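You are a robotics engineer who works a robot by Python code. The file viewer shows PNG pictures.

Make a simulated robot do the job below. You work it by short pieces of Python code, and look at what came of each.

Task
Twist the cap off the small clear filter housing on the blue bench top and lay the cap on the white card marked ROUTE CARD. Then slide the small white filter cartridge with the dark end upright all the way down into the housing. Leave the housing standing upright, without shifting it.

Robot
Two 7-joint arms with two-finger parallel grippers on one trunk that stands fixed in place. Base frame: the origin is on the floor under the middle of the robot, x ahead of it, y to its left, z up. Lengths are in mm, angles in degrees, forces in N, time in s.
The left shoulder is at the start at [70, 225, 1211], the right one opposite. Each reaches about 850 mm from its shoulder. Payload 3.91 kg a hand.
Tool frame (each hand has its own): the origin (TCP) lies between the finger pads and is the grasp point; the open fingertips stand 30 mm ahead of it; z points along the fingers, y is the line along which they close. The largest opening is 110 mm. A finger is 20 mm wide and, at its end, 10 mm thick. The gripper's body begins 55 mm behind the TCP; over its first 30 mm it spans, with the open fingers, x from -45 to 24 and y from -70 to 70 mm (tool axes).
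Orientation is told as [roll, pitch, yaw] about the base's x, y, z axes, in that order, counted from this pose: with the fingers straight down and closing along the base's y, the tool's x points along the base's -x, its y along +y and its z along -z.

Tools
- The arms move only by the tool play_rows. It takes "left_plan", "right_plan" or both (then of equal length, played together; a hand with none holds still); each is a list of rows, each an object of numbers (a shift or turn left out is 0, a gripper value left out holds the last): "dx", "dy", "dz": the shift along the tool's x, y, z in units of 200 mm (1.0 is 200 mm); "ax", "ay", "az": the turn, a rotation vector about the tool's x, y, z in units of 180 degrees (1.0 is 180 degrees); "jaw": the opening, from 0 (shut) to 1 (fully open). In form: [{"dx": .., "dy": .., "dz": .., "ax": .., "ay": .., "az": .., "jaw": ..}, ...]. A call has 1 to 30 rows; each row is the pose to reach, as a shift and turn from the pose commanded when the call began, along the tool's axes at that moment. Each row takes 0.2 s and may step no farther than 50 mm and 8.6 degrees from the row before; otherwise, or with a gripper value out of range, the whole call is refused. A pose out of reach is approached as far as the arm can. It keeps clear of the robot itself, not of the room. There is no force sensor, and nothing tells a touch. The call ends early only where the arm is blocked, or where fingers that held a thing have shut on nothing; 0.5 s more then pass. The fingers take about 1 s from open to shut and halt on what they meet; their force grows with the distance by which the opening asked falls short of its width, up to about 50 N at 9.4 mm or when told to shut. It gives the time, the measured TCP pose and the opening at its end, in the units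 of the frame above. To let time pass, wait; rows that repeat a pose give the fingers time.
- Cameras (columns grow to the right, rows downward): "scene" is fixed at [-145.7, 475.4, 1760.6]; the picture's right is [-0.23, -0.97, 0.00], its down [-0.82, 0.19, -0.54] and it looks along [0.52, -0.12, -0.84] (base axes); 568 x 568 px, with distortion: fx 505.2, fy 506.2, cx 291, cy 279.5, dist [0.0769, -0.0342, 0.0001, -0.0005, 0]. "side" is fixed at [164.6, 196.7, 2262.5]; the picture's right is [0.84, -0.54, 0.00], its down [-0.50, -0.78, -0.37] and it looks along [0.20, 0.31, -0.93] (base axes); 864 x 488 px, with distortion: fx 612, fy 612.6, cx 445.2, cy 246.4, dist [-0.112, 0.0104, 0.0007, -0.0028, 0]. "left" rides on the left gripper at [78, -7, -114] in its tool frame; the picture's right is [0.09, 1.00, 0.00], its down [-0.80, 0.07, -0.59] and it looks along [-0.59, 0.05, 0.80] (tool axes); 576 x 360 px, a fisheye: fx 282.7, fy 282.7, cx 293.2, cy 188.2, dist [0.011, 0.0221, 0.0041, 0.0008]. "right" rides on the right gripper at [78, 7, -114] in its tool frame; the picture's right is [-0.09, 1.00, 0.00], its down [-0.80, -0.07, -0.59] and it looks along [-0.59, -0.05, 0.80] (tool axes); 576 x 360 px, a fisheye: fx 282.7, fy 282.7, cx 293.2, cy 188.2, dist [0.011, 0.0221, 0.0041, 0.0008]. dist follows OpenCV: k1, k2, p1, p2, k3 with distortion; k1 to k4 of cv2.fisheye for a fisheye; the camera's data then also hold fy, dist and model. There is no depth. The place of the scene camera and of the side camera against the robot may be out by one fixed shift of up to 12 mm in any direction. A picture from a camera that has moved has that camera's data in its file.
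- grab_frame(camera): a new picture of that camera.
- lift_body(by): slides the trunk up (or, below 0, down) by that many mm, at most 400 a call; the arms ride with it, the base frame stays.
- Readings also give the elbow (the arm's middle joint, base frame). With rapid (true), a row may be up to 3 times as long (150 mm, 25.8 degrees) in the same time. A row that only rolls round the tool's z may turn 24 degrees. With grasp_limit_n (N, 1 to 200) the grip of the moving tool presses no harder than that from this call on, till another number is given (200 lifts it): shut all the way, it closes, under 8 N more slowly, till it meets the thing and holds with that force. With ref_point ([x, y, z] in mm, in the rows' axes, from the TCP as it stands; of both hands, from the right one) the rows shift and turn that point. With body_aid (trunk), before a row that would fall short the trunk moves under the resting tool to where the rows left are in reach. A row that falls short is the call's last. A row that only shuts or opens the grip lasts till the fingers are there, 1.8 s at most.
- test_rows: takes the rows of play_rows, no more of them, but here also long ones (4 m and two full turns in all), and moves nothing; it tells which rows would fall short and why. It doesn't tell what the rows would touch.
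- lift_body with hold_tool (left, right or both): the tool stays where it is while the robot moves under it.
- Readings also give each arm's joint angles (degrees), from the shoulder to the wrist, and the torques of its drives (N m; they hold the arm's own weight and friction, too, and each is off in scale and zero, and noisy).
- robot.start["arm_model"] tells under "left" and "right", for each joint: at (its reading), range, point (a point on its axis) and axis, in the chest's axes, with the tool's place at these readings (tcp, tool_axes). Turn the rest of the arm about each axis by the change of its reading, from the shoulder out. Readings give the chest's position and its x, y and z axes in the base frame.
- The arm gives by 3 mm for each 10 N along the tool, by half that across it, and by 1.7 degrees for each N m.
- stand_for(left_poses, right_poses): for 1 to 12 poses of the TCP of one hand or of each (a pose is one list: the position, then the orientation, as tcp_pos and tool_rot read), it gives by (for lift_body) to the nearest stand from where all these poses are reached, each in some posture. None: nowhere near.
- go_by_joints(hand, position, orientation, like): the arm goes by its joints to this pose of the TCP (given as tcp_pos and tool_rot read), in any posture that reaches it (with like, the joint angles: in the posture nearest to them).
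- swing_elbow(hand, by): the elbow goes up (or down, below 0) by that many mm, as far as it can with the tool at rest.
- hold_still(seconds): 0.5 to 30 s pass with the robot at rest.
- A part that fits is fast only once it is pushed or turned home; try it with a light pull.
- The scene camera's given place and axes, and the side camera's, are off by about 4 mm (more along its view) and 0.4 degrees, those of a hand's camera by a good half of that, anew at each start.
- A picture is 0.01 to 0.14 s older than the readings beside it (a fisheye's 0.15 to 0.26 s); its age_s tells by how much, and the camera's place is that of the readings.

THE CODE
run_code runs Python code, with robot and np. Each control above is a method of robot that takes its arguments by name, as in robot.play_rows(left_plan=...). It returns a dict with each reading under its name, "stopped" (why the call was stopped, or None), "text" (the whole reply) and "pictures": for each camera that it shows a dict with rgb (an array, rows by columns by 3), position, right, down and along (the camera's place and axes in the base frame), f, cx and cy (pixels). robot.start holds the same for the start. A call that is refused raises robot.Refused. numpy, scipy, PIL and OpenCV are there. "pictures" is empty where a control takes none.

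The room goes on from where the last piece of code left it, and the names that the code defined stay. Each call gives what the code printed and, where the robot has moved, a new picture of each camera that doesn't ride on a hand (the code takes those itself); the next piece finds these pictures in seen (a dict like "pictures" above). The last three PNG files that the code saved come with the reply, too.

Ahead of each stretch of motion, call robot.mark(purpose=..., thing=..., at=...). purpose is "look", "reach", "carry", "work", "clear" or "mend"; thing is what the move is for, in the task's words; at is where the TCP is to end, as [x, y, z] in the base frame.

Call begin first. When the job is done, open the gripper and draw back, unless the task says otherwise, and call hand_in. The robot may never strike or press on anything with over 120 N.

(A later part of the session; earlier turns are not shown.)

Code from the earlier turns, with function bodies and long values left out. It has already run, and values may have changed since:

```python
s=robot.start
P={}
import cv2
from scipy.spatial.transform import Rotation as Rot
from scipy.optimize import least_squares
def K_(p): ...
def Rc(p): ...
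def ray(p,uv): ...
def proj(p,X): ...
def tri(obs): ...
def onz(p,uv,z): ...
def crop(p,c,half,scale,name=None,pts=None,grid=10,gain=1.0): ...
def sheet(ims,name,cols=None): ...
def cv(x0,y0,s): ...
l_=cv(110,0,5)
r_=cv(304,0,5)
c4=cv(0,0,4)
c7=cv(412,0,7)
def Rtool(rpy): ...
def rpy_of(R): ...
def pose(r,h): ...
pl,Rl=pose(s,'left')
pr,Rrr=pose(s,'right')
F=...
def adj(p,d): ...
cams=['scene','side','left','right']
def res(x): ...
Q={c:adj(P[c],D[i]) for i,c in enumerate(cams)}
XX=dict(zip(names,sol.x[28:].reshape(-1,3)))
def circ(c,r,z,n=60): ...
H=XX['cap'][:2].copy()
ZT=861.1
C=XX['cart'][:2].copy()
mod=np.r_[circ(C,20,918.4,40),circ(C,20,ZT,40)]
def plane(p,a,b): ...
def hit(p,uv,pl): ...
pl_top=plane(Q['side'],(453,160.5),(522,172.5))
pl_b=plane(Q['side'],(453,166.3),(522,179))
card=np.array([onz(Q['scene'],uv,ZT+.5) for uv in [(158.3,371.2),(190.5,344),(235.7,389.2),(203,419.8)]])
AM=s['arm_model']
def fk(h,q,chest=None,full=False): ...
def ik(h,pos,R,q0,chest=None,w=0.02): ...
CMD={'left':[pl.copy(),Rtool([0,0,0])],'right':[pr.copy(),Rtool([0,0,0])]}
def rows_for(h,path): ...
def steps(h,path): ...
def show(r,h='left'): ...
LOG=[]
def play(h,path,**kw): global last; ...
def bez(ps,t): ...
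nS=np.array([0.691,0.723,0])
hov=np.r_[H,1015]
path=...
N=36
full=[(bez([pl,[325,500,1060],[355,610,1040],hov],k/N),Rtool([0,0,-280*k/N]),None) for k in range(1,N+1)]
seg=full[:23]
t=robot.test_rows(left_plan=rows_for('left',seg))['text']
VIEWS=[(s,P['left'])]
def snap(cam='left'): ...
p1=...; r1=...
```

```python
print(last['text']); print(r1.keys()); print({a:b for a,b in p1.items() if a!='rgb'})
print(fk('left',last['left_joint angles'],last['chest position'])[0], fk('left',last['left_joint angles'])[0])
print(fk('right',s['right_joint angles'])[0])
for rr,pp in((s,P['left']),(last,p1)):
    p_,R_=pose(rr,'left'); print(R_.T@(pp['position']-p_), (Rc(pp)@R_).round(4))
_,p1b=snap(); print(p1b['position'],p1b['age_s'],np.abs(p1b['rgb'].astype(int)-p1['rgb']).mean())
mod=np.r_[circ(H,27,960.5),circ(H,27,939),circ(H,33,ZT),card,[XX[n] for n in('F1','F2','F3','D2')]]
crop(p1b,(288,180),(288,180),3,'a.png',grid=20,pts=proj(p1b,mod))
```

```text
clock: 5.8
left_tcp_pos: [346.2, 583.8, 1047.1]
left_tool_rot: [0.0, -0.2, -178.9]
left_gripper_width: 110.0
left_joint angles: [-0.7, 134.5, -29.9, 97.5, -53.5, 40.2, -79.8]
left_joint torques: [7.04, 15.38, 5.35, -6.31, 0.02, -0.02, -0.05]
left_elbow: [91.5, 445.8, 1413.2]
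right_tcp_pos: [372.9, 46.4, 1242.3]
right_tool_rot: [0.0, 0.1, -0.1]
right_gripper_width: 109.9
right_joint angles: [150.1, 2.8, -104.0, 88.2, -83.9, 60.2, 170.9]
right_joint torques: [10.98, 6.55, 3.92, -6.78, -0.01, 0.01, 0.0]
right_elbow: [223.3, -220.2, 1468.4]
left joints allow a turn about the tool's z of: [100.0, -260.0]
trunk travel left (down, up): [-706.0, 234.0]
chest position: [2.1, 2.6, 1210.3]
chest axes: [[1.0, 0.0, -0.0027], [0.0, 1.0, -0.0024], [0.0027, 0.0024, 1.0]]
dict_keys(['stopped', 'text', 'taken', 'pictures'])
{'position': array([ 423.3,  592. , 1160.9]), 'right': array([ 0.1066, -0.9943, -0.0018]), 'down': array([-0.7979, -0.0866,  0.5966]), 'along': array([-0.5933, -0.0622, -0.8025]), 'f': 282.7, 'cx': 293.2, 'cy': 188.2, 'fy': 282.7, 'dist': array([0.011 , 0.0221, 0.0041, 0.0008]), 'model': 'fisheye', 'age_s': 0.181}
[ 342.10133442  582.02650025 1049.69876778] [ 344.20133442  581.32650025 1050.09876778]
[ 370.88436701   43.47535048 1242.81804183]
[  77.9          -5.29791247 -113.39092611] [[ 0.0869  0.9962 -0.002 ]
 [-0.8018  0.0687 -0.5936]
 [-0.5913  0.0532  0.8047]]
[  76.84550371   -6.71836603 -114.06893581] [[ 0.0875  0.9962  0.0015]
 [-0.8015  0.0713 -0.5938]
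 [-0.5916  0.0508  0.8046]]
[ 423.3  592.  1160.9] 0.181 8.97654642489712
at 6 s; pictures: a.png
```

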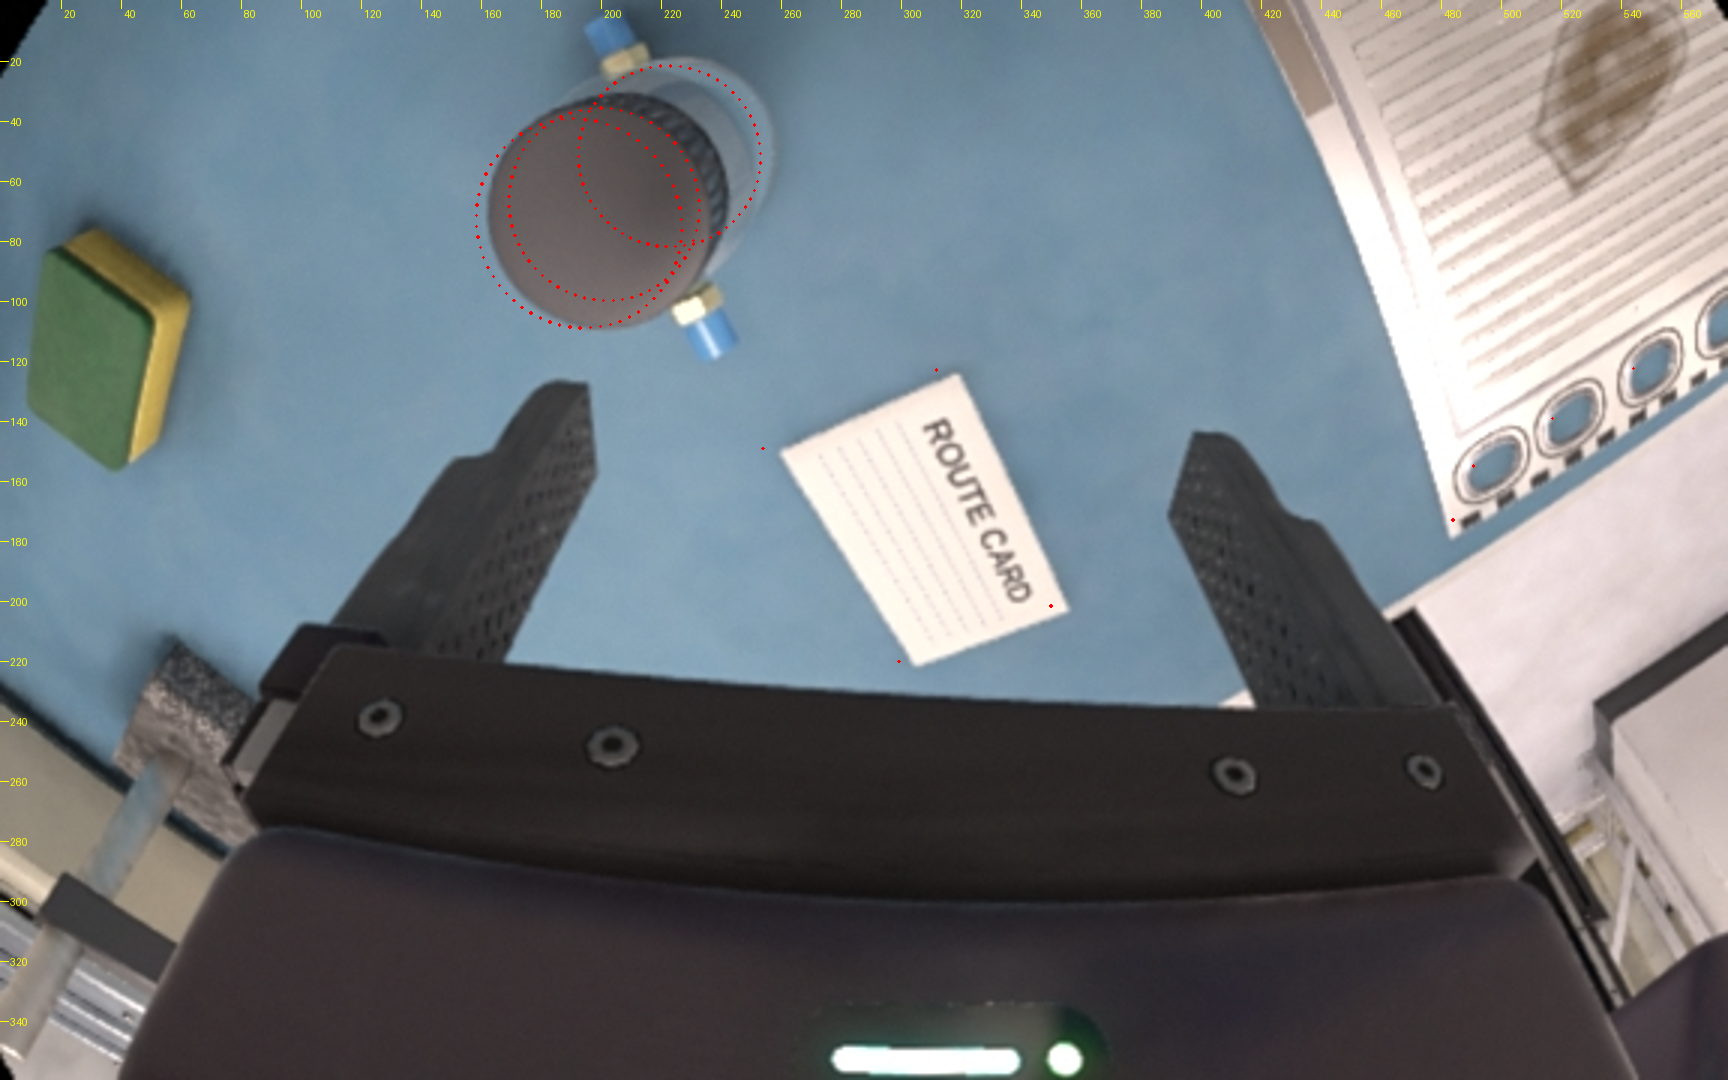

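```python
from scipy.ndimage import map_coordinates, gaussian_filter
def edges(p,c,r,z,win=3,n=72,ang=None,minmag=2.0):
    im=gaussian_filter(p['rgb'].astype(float),(0.6,0.6,0))
    a=proj(p,circ(c,r,z,n)); tg=np.roll(a,-1,0)-np.roll(a,1,0); nr=np.c_[tg[:,1],-tg[:,0]]; nr/=np.linalg.norm(nr,axis=1)[:,None]
    ts=np.arange(-win,win+.01,0.1); out=[]
    for k,(u,v) in enumerate(zip(a,nr)):
        if ang is not None and abs((360*k/n-ang[0]+180)%360-180)>ang[1]: continue
        if not(win<u[0]<im.shape[1]-win-1 and win<u[1]<im.shape[0]-win-1): continue
        xy=u+ts[:,None]*v
        pr_=np.stack([map_coordinates(im[...,ch],[xy[:,1],xy[:,0]],order=3,prefilter=False) for ch in range(3)],1)
        g=np.linalg.norm(np.gradient(pr_,0.1,axis=0),axis=1); i=g.argmax()
        if 0<i<len(ts)-1 and g[i]>minmag: out.append(xy[i])
    return np.array(out)
def rays(p,uv):
    pt=np.array(uv,float).reshape(-1,1,2)
    n=(cv2.fisheye.undistortPoints if p['model']=='fisheye' else cv2.undistortPoints)(pt,K_(p),np.array(p['dist'],float)).reshape(-1,2)
    return np.c_[n,np.ones(len(n))]@Rc(p)
def onzs(p,uv,z):
    d=rays(p,uv);o=np.array(p['position']);return o+d*((z-o[2])/d[:,2])[:,None]
def fitc(p,uv,z):
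    X=onzs(p,uv,z)[:,:2]
    r=least_squares(lambda v:np.linalg.norm(X-v[:2],axis=1)-v[2],np.r_[X.mean(0),25],loss='soft_l1',f_scale=.2); return r.x,np.median(abs(r.fun))
def mount(p,d):
    M=Rc(p).T; return adj(p,np.r_[M@d[:3],M@d[3:6]])
def orth(M):
    u,_,v=np.linalg.svd(M);return u@v
RmL=orth(np.array([[0.0872,0.9962,0],[-0.8017,0.0701,-0.5936],[-0.5914,0.0517,0.8047]]))
RmR=orth(np.array([[-0.0872,0.9962,0],[-0.8017,-0.0701,-0.5936],[-0.5914,-0.0517,0.8047]]))
NOM={h:dict(P[h],position=np.array([78,y,-114.]),right=M[0],down=M[1],along=M[2]) for h,y,M in(('left',-6.8,RmL),('right',6.8,RmR))}
t3=cv(0,0,3); t2=cv(0,0,2)
BODY={'left':[t3(379,717),t3(611,745),t3(1235,775),t3(1425,771),l_(431,640),l_(444,780),l_(1438,718),l_(1396,860)],
      'right':[t2(262,506),t2(388,506),r_(414,1212),r_(771,1170),(196.5,144.5),(204.5,173),r_(445,643),r_(426,785)]}
V=[dict(cam=c,p=P[c],obs={n:F[n][c] for n in F if c in F[n]},circ={}) for c in cams]
V[0]['obs'].update(c3=(235.7,389.2),c4=(203,419.8))
XX['c3']=card[2];XX['c4']=card[3]
c_,e=fitc(p1,[t3(488,215),t3(600,329),t3(712,215),t3(595,103),t3(520,135),t3(680,295)],960.5); print(c_,e)
eg=edges(p1,c_,c_[2],960.5,win=2); print(len(eg),fitc(p1,eg,960.5))
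V.append(dict(cam='left',p=p1,obs=dict(c1=t3(778,452),c2=t3(960,372),c3=t3(1071,610),c4=t3(916,667),F1=t3(1491,468),F2=t3(1569,419),F3=t3(1650,367),D2=t3(1470,521)),circ={'cap':eg}))
RAD={'cap':27.}
def BA(verbose=True):
    global MO,DF,ZT,VQ,GB
    pn=sorted({n for v in V for n in list(v['obs'])+list(v['circ'])}); rn=sorted({n for v in V for n in v['circ']})
    hv=[i for i,v in enumerate(V) if v['cam'] in('left','right')]
    def un(x):
        k=0
        def g(n):
            nonlocal k;k+=n;return x[k-n:k]
        return dict(zip(cams,g(24).reshape(4,6))),g(3),g(1)[0],g(7),dict(zip(hv,g(6*len(hv)).reshape(-1,6))),dict(zip(rn,g(len(rn)))),dict(zip(pn,g(3*len(pn)).reshape(-1,3)))
    def cam(i,D,Nz):
        v=V[i]; return mount(adj(v['p'],Nz[i]),D[v['cam']]) if i in Nz else adj(v['p'],D[v['cam']])
    def f(x):
        D,sh,zt,b,Nz,rad,X=un(x); o=[]
        for i,v in enumerate(V):
            q=cam(i,D,Nz)
            if v['obs']: o.append(((proj(q,[X[n] for n in v['obs']])-np.array(list(v['obs'].values())))/0.4).ravel())
            for n,uv in v['circ'].items():
                o.append((np.linalg.norm(onzs(q,uv,X[n][2])[:,:2]-X[n][:2],axis=1)-rad[n])/0.6)
            if i==0: o.append(((proj(q,pr+np.array([[b[4],-b[5],b[6]],[-b[4],-b[5],b[6]]])@Rrr.T)-np.array([c7(725,930),c7(687,875)]))/1.0).ravel())
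        o.append([(X[n][2]-zt-(1.5 if n[0] in'BFD' else .3))/0.5 for n in pn if n[0] in 'BFD' or n in('c1','c2','c3','c4','corner')])
        B=np.array([[b[0],-b[2],b[1]],[b[0],-b[3],b[1]],[b[0],b[3],b[1]],[b[0],b[2],b[1]],[b[4],-b[5],b[6]],[-b[4],-b[5],b[6]],[b[4],b[5],b[6]],[-b[4],b[5],b[6]]])
        for h in BODY: o.append(((proj(mount(NOM[h],D[h]),B)-np.array(BODY[h]))/np.array([.6]*4+[1.]*4)[:,None]).ravel())
        o.append((b-[24,-62,55,30,10,56,30])/np.array([1.5,10,20,20,1,2,1.5]))
        for c in cams:
            fx=c in('scene','side'); o+=[(D[c][:3]-(sh if fx else 0))/(4 if fx else np.array([2,2,3])),D[c][3:]/(0.35 if fx else 0.25)]
        o.append(sh/6)
        for i in hv: o.append(Nz[i]/np.array([.8,.8,.8,.12,.12,.12]))
        return np.concatenate([np.ravel(a) for a in o])
    x0=np.r_[np.zeros(27),ZT,[24,-62,55,30,10,56,30],np.zeros(6*len(hv)),[RAD[n] for n in rn],np.ravel([XX[n] for n in pn])]
    so=least_squares(f,x0,loss='soft_l1',x_scale='jac',max_nfev=60)
    D,sh,ZT,GB,Nz,rad,X=un(so.x); MO=D; XX.update(X); RAD.update(rad); VQ=[cam(i,D,Nz) for i in range(len(V))]
    if verbose:
        print('rms',np.sqrt(np.mean(so.fun**2)).round(2),'max',abs(so.fun).max().round(1),'zt',round(ZT,1),'body',GB.round(1),rad)
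        for c in cams: print(c,D[c].round(2))
        for i in hv: print('view',i,Nz[i].round(2))
        print({n:X[n].round(1).tolist() for n in pn if n[0] not in 'BFDWT'})
BA()
def cal(cam,p): return mount(p,MO[cam]) if cam in('left','right') else adj(p,MO[cam])
H=XX['cap'][:2].copy();ZC=XX['cap'][2]
mod=np.r_[circ(H,RAD['cap'],ZC),circ(H,RAD['cap'],ZC-22),circ(H,33,ZT)]
crop(VQ[4],(215,65),65,8,'a.png',pts=proj(VQ[4],mod))
```

```text
[371.73916876 656.40118494  28.86550242] 0.12113894249625012
67 (array([371.39274591, 656.75496396,  28.84397579]), np.float64(0.1774516609758976))
rms 0.57 max 2.4 zt 863.1 body [ 24.3 -67.4  47.1  25.9   9.7  57.6  29.6] {'cap': np.float64(28.26440587837043)}
scene [-5.68 -8.78 -3.46 -0.35  0.23 -0.05]
side [-2.18 -6.69 -3.56 -0.05  0.   -0.2 ]
left [-2.19 -0.13  4.06 -0.01 -0.03  0.06]
right [-0.61 -0.34 -1.79 -0.34  0.02  0.03]
view 2 [-0.05 -0.51  0.26 -0.07 -0.    0.04]
view 3 [ 0.08  1.04 -0.05  0.02 -0.11  0.06]
view 4 [ 0.07  0.21 -0.43 -0.01 -0.04 -0.16]
{'bcap': [728.3, 516.1, 1052.8], 'c1': [255.8, 618.3, 863.5], 'c2': [297.4, 553.0, 863.9], 'c3': [188.2, 483.7, 863.5], 'c4': [146.5, 549.6, 863.5], 'cap': [370.5, 657.6, 961.1], 'cart': [664.4, 758.7, 920.3], 'corner': [702.0, -185.5, 863.4], 'fit': [324.3, 632.3, 928.1], 'ink1': [688.1, 655.1, 870.3], 'ink2': [611.8, 730.1, 871.4], 'knob': [592.4, 494.4, 926.2]}
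at 6 s; pictures: a.png
```

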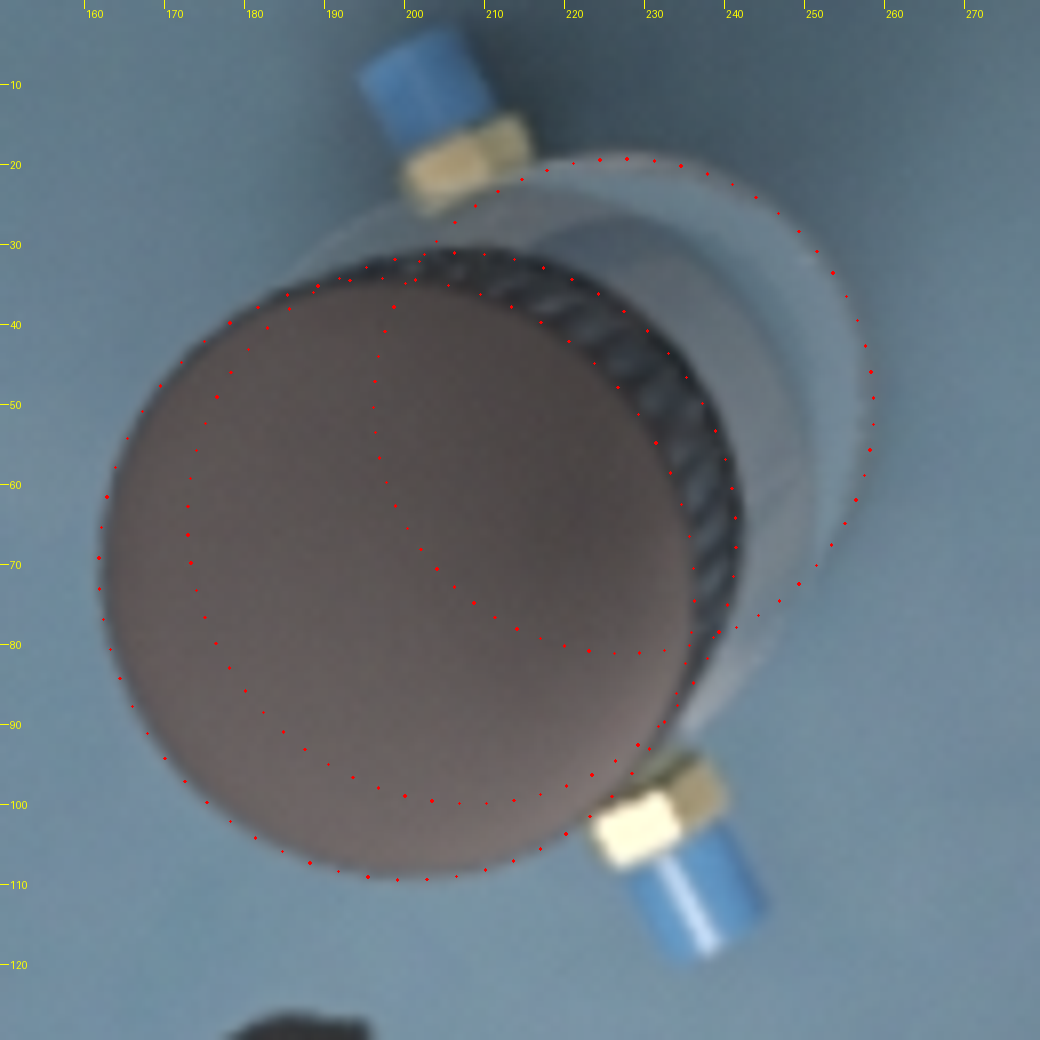

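```python
CMD['left'][0]=np.array([346.5,584.3,1047.2])
a=CMD['left'][0].copy(); hov=np.r_[H,1008]; N=12
seg=[(bez([a,[362,630,1025],hov],k/N),Rtool([0,0,-178.9-(272-178.9)*k/N]),110-26*min(1,k/6)) for k in range(1,N+1)]
t=robot.test_rows(left_plan=rows_for('left',seg))['text']; print(t,steps('left',seg))
if t.startswith('every'):
    robot.mark(purpose='reach',thing='cap of the filter housing',at=[370.5,657.6,973])
    r=play('left',seg); print(r.get("left joints allow a turn about the tool's z of"))
    _,p2=snap(); q2=cal('left',p2)
    crop(q2,(288,180),(288,180),3,'a.png',grid=20,pts=proj(q2,mod))
```

```text
every row is in reach (np.float64(8.7), np.float64(7.8))
t 8.7 stopped None | pos [370.0, 658.3, 1007.7] rot [0.2, -0.1, 88.0] w 84.2 
 q [-24.7, 139.5, -39.2, 82.5, -17.7, 50.6, -159.2] 
 tau [9.62, 15.54, 1.78, -7.59, -0.08, 0.03, 0.0] elbow [175.4, 429.2, 1403.8] chest [3.9, 3.1, 1209.9] 
 cmd [ 370.5  657.6 1008. ] [ 0.  0. 88.]
[30.0, -360.0]
at 9 s; pictures: scene, side, a.png
```

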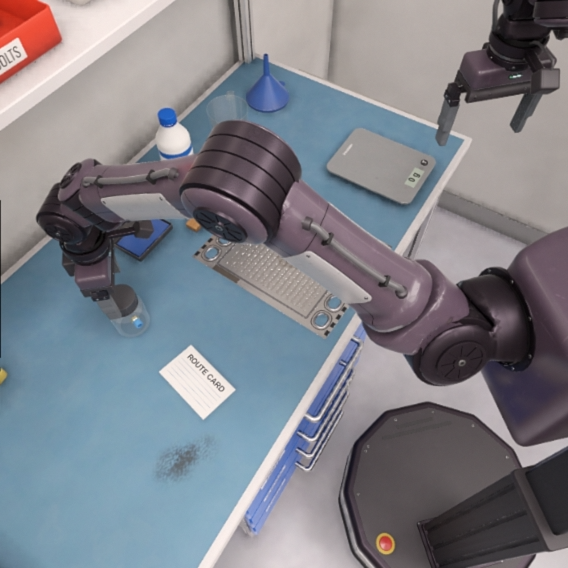

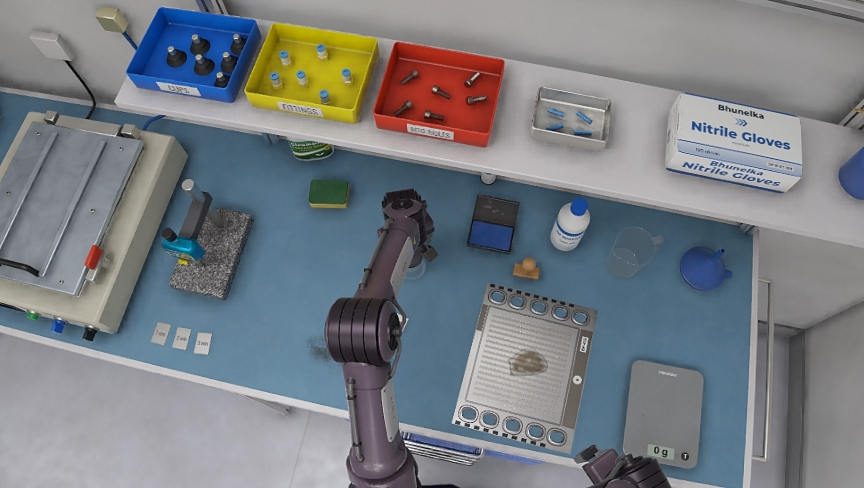

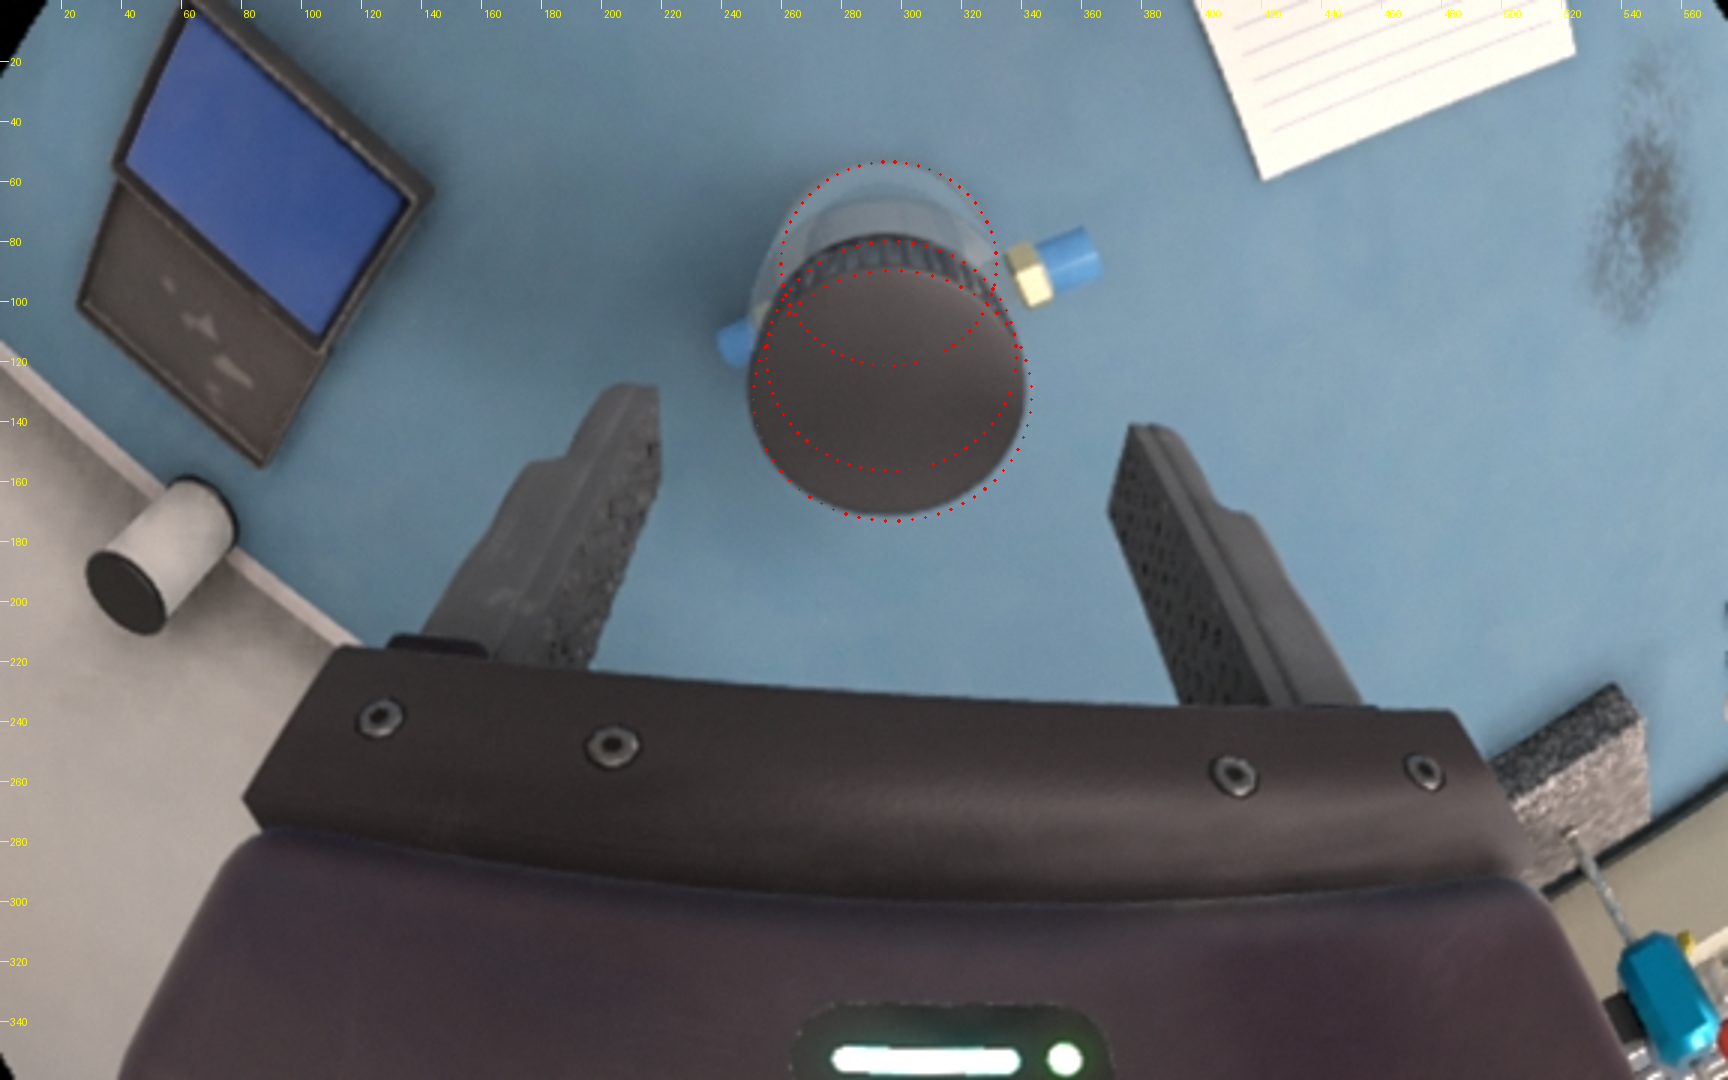

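```python
c_,e=fitc(q2,[t3(748,385),t3(888,516),t3(1027,390),t3(888,267),t3(790,478),t3(990,477)],ZC); print(c_,e)
eg=edges(q2,c_,c_[2],ZC,win=2,ang=(88,110)); print(len(eg),fitc(q2,eg,ZC))
V.append(dict(cam='left',p=p2,obs=dict(c1=t3(1263,182),c4=t3(1577,54),cart=t3(126,592),ink1=t3(75,306),ink2=t3(263,469)),circ={'cap':eg}))
BA()
H=XX['cap'][:2].copy();ZC=XX['cap'][2]
mod=np.r_[circ(H,RAD['cap'],ZC),circ(H,RAD['cap'],ZC-23),circ(H,33,ZT)]
crop(VQ[5],(300,115),75,7,'a.png',pts=proj(VQ[5],mod))
C=XX['cart']
crop(VQ[5],(55,185),40,10,'b.png',pts=proj(VQ[5],np.r_[circ(C,20,C[2],40),circ(C,20,ZT,40)]))
def toolpose_from(q):
    m=mount(NOM['left'],MO['left']); R=Rc(q).T@Rc(m); return q['position']-R@m['position'],R
tp,tR=toolpose_from(VQ[5]); print(tp,rpy_of(tR),tR.T@(XX['cap']-tp))
```

```text
[371.33187547 656.51765436  28.05116796] 0.11767578379597055
44 (array([371.76815416, 656.31210204,  28.2382929 ]), np.float64(0.05363825147175305))
rms 0.54 max 2.4 zt 863.2 body [ 24.3 -67.3  46.8  25.7   9.6  57.4  29.5] {'cap': np.float64(28.136711940688148)}
scene [-4.87 -8.91 -4.45 -0.35  0.21 -0.09]
side [-1.91 -7.21 -4.57 -0.04 -0.01 -0.22]
left [-2.21 -0.11  4.52 -0.01  0.    0.06]
right [-0.6  -0.32 -1.3  -0.34  0.02  0.04]
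view 2 [ 0.09 -0.8   0.31 -0.1  -0.02  0.  ]
view 3 [ 0.08  0.99 -0.01  0.02 -0.12  0.05]
view 4 [ 0.49 -0.04 -0.59 -0.04 -0.07 -0.18]
view 5 [-0.54  0.4   0.09  0.01  0.04  0.06]
{'bcap': [728.5, 515.5, 1052.8], 'c1': [256.4, 617.8, 863.7], 'c2': [298.0, 552.5, 864.1], 'c3': [189.0, 483.4, 863.6], 'c4': [147.4, 549.2, 863.6], 'cap': [370.9, 656.8, 961.3], 'cart': [664.9, 756.8, 920.6], 'corner': [702.0, -185.6, 863.5], 'fit': [324.8, 631.7, 928.4], 'ink1': [688.3, 654.4, 871.0], 'ink2': [612.3, 729.8, 871.3], 'knob': [592.7, 493.9, 926.2]}
[ 369.82194064  659.44852614 1006.28133792] [ 4.12726275e-02 -1.32266545e-01  8.79943421e+01] [ 2.70515923 -1.23432648 44.95932027]
at 9 s; pictures: a.png, b.png
```

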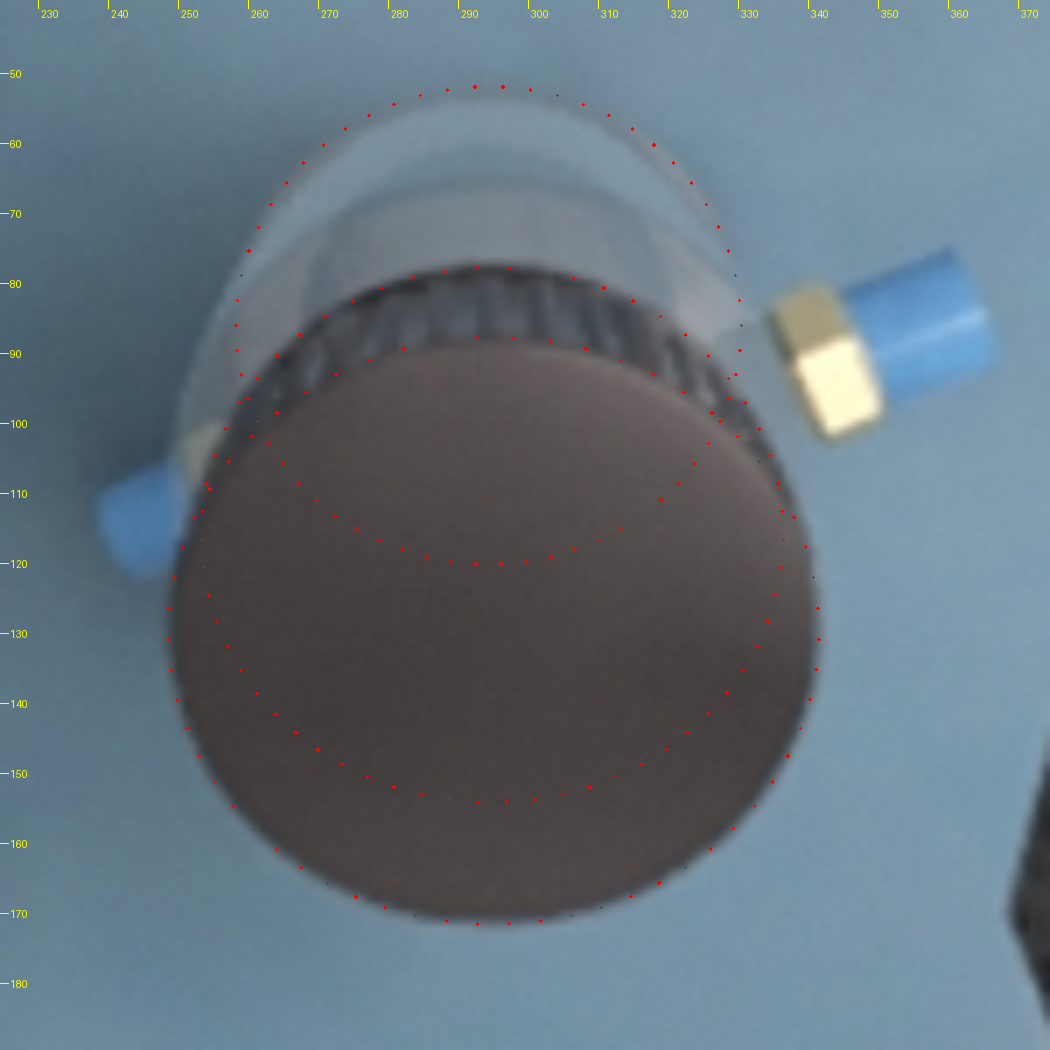

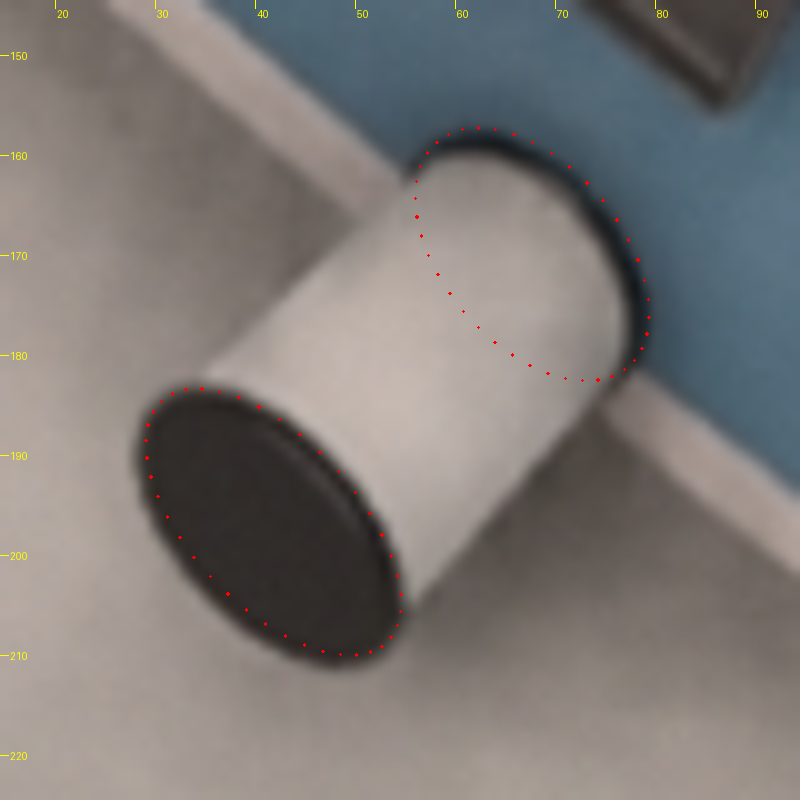

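```python
a=CMD['left'][0].copy(); g=a+[1.0,-2.3,-33.2]; Rg=CMD['left'][1]
seg=[(bez([a,[g[0],g[1],992],g],t),Rg,j) for t,j in((.3,78),(.62,72),(.87,68),(1,68))]
r=play('left',seg)
_,p3=snap(); q3=cal('left',p3)
eg=edges(q3,H,RAD['cap'],ZC,win=5,ang=(88,105)); c_,e=fitc(q3,eg,ZC); print(len(eg),c_,e)
tp,tR=toolpose_from(q3); print(tp,tR.T@(np.r_[c_[:2],ZC]-tp))
crop(q3,(288,180),(288,180),3,'a.png',grid=20,pts=proj(q3,mod))
_,s3=snap('scene'); crop(s3,(125,300),50,8,'b.png')
```

```text
t 9.9 stopped None | pos [371.4, 656.3, 974.7] rot [0.2, 0.0, 87.9] w 68.0 
 q [-28.6, 136.8, -37.0, 81.8, -16.7, 47.6, -158.3] 
 tau [10.63, 15.29, 1.44, -7.11, -0.01, -0.09, -0.07] elbow [185.8, 438.3, 1385.1] chest [3.8, 3.2, 1209.9] 
 cmd [371.5 655.3 974.8] [ 0.  0. 88.]
42 [371.88771521 656.54704234  28.75950849] 0.09017346518076508
[373.19669564 657.11485528 974.63128872] [ 0.61549428  1.22815777 13.32254631]
at 10 s; pictures: scene, side, a.png, b.png
```

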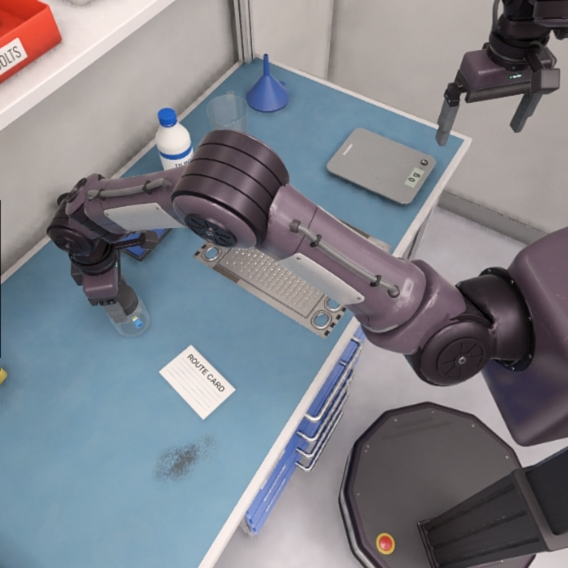

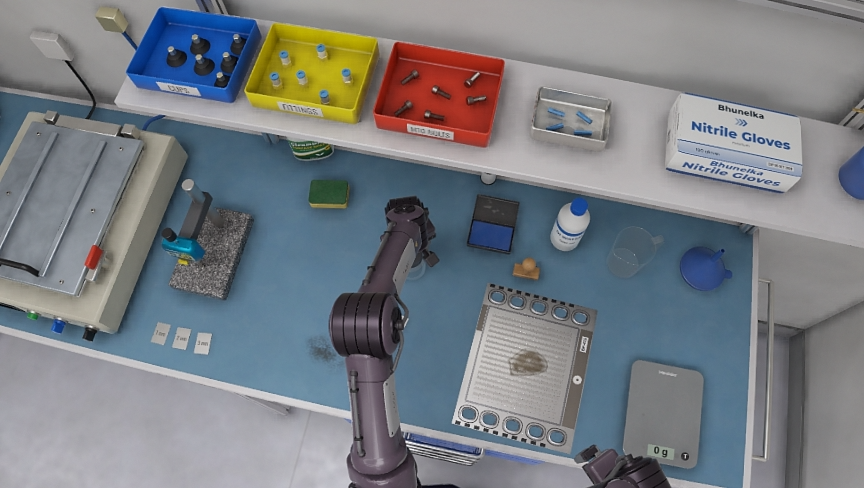

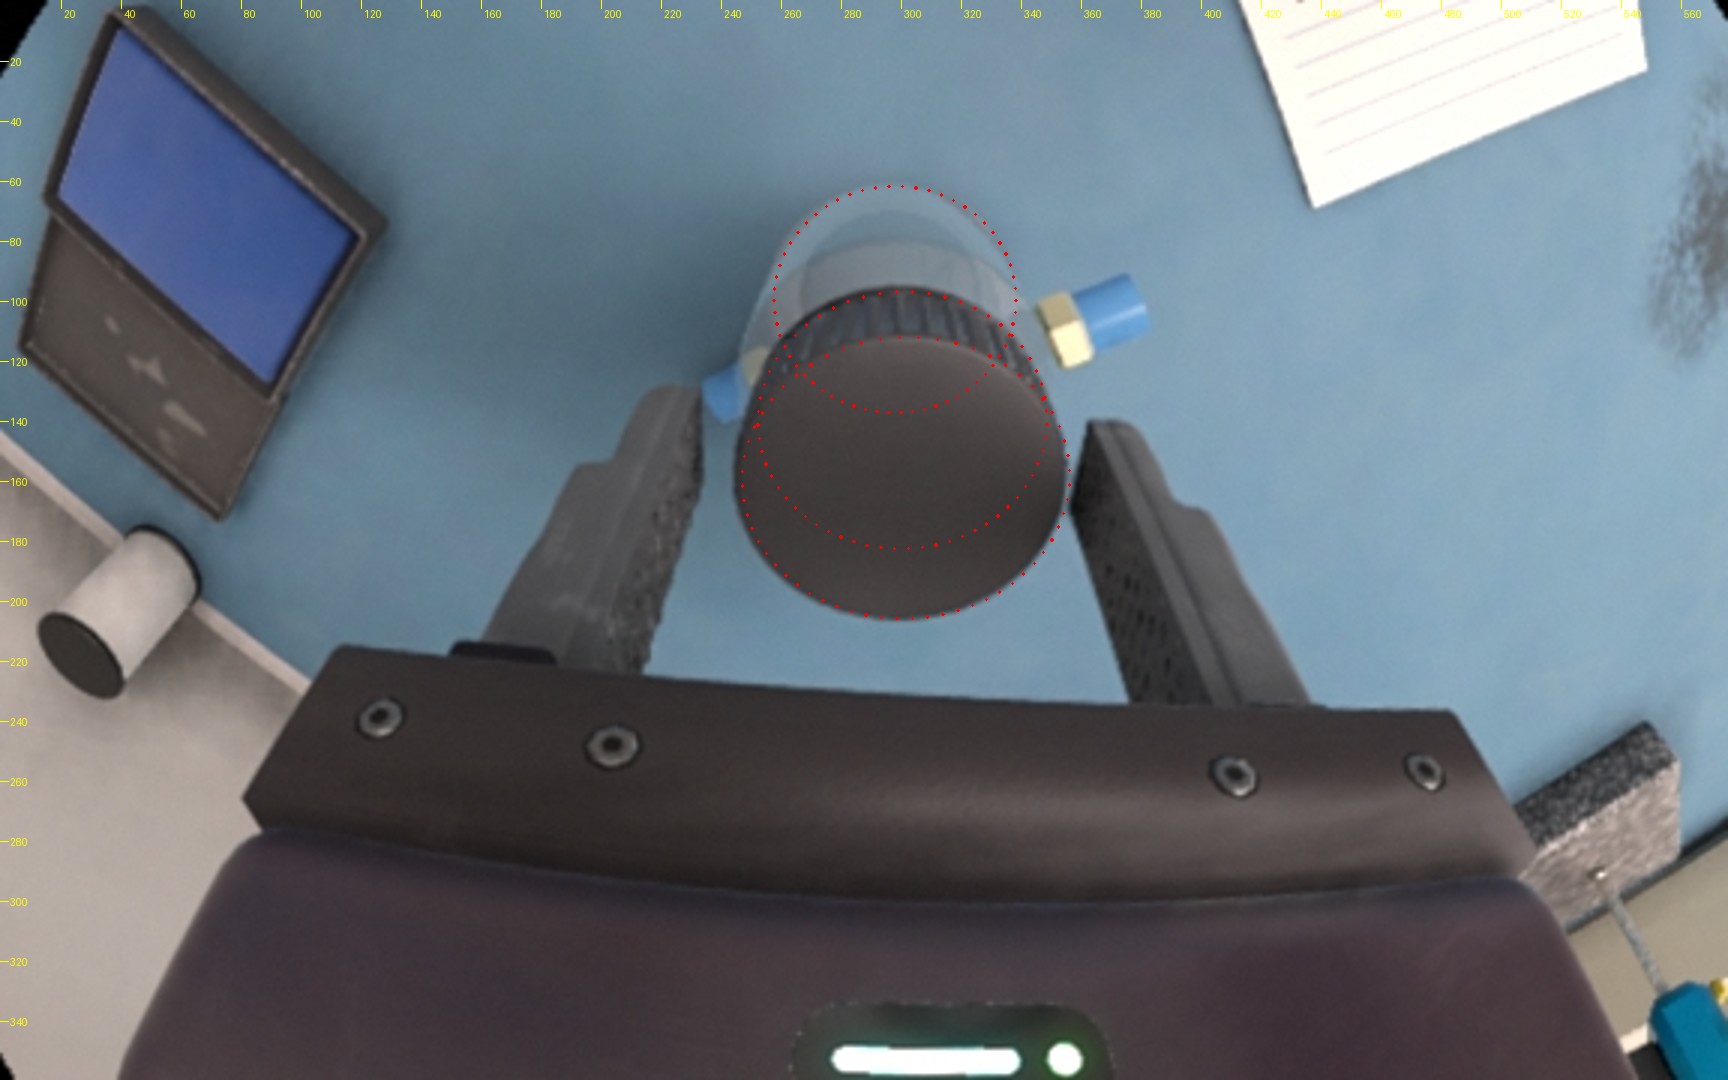

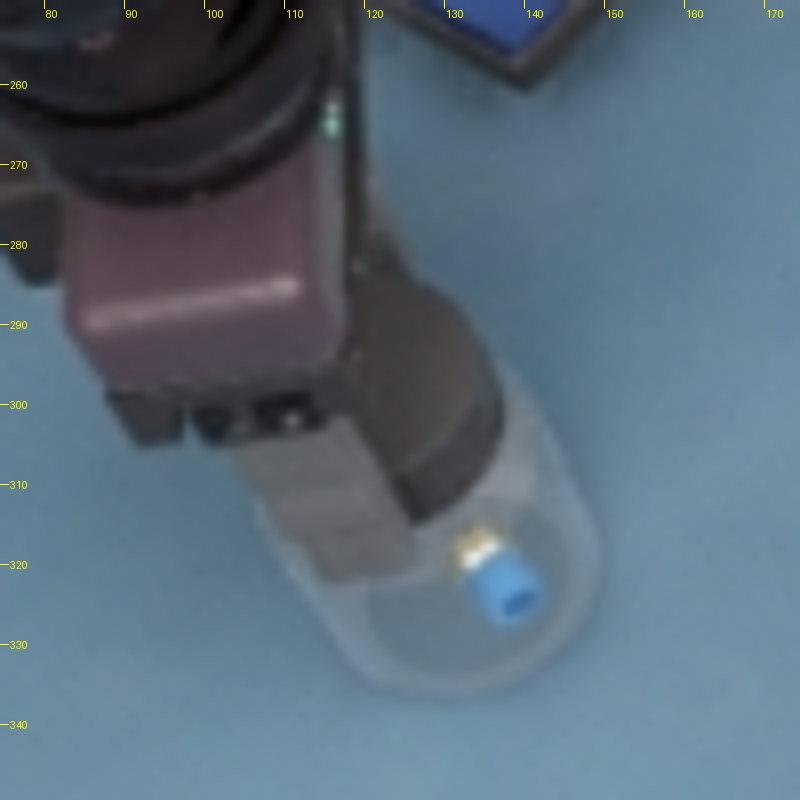

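```python
V.append(dict(cam='left',p=p3,obs=dict(c1=t3(1313,210),c4=t3(1649,70),cart=t3(81,655),ink1=t3(17,347),ink2=t3(221,523)),circ={'cap':eg}))
BA()
H=XX['cap'][:2].copy();ZC=XX['cap'][2]
tp,tR=toolpose_from(VQ[6]); print(tp,rpy_of(tR),tR.T@(XX['cap']-tp))
fing=np.array([[x,y,z] for x in(-9.6,9.6) for y in (46,) for z in np.arange(-30,30.1,5)]+[[x,44,29.5] for x in np.arange(-9,9.1,3)])
qs=cal('scene',s3)
mod=np.r_[circ(H,RAD['cap'],ZC),circ(H,RAD['cap'],ZC-23),circ(H,32.5,ZT)]
crop(qs,(122,305),35,14,'b.png',pts=proj(qs,np.r_[tp+fing@tR.T,mod]),gain=1.5)
```

```text
rms 0.56 max 2.4 zt 863.2 body [ 24.4 -67.3  46.3  25.4   9.6  57.1  29.3] {'cap': np.float64(28.042120991225797)}
scene [-3.58 -9.67 -4.58 -0.32  0.25 -0.08]
side [-1.05 -7.79 -5.75 -0.01  0.01 -0.22]
left [-2.1  -0.06  5.19  0.02 -0.03  0.08]
right [-0.64 -0.27 -0.57 -0.32  0.02  0.04]
view 2 [ 0.18 -0.88  0.48 -0.1  -0.04  0.02]
view 3 [ 0.08  1.18  0.02  0.02 -0.13  0.04]
view 4 [ 0.82 -0.22 -0.25 -0.05 -0.09 -0.14]
view 5 [-0.19  0.01  0.45 -0.03  0.04  0.1 ]
view 6 [-0.77  0.59 -1.38  0.03  0.01 -0.05]
{'bcap': [728.5, 515.1, 1052.7], 'c1': [256.9, 617.5, 863.8], 'c2': [298.4, 552.3, 864.2], 'c3': [189.5, 483.2, 863.6], 'c4': [148.0, 548.9, 863.6], 'cap': [371.2, 656.2, 962.0], 'cart': [665.3, 756.6, 920.2], 'corner': [701.7, -185.0, 863.6], 'fit': [325.2, 631.3, 928.6], 'ink1': [688.4, 654.0, 871.0], 'ink2': [612.6, 729.8, 871.0], 'knob': [592.9, 493.6, 926.1]}
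[372.47649686 657.76204062 973.28273216] [ 2.63738084e-01 -2.38467049e-02  8.78246028e+01] [ 1.63832412  1.13459588 11.30782991]
at 10 s; pictures: b.png
```

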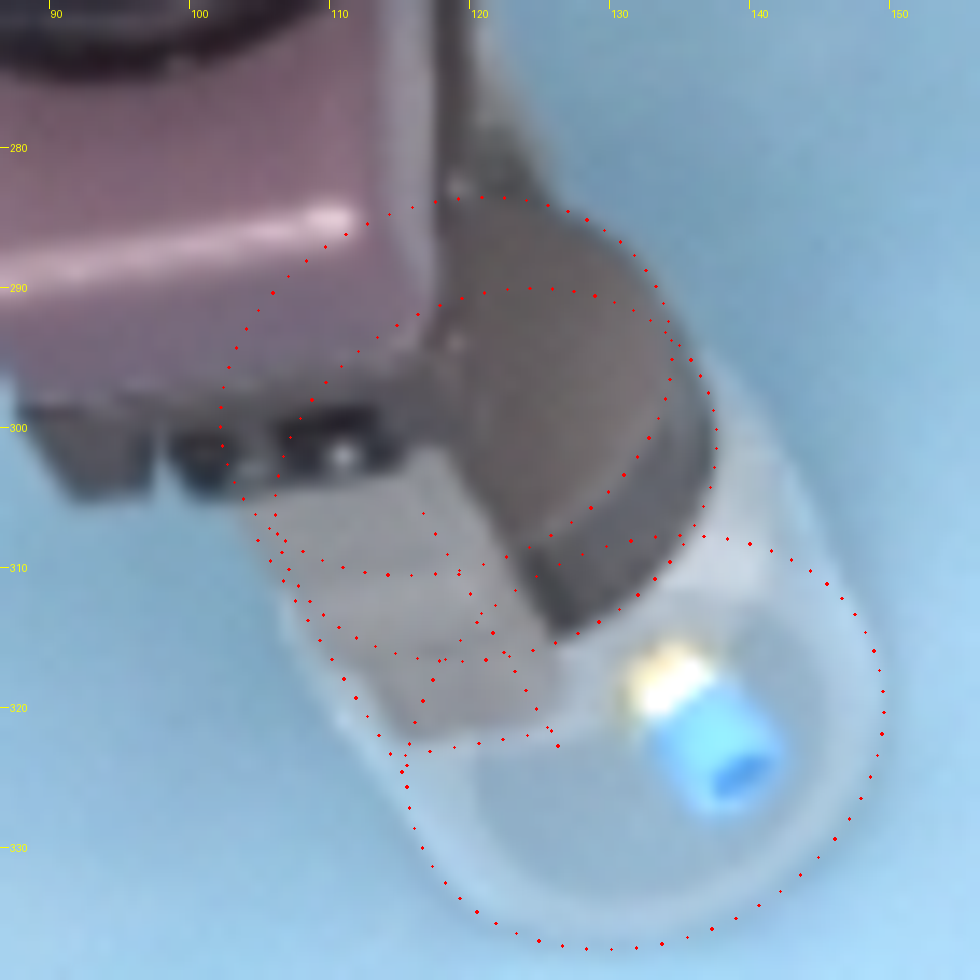

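```python
g=CMD['left'][0]+Rg@np.array([0.9,1.0,0]); print(g)
r=play('left',[(g,Rg,0),(g,Rg,0)])
_,p4=snap(); _,s4=snap('scene')
robot.mark(purpose='work',thing='cap of the filter housing (press down and twist loose)',at=[float(g[0]),float(g[1]),float(g[2])])
Y0=88
seg=[(g+[0,0,-dz],Rtool([0,0,Y0+a_]),None) for dz,a_ in((4,0),(8,0),(11,0),(11,2),(11,6),(11,10),(11,14))]
r=play('left',seg)
_,p5=snap(); _,s5=snap('scene')
sheet([crop(p,(300,130),(110,90),4) for p in(p4,p5)],'a.png')
sheet([crop(p,(125,305),35,10,gain=1.3) for p in(s4,s5)],'b.png')
```

```text
[370.43181777 654.38964803 974.8       ]
t 11.6 stopped None | pos [370.9, 655.8, 974.4] rot [0.0, 0.1, 87.8] w 54.6 
 q [-28.3, 136.8, -37.1, 82.2, -16.6, 47.4, -158.2] 
 tau [10.71, 15.44, 1.76, -7.65, 0.01, -0.05, -0.06] elbow [182.5, 438.4, 1387.6] chest [3.9, 3.3, 1209.9] 
 cmd [370.4 654.4 974.8] [ 0.  0. 88.]
t 13.4 stopped None | pos [371.0, 655.5, 972.9] rot [0.1, 0.1, 101.2] w 54.6 
 q [-28.1, 134.8, -34.7, 80.8, -21.2, 47.2, -147.9] 
 tau [5.11, 8.05, 1.62, -4.01, 0.31, -0.77, 0.22] elbow [180.8, 446.6, 1381.6] chest [0.7, 0.8, 1209.9] 
 cmd [370.4 654.4 963.8] [  0.   0. 102.]
at 13 s; pictures: scene, side, a.png, b.png
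```

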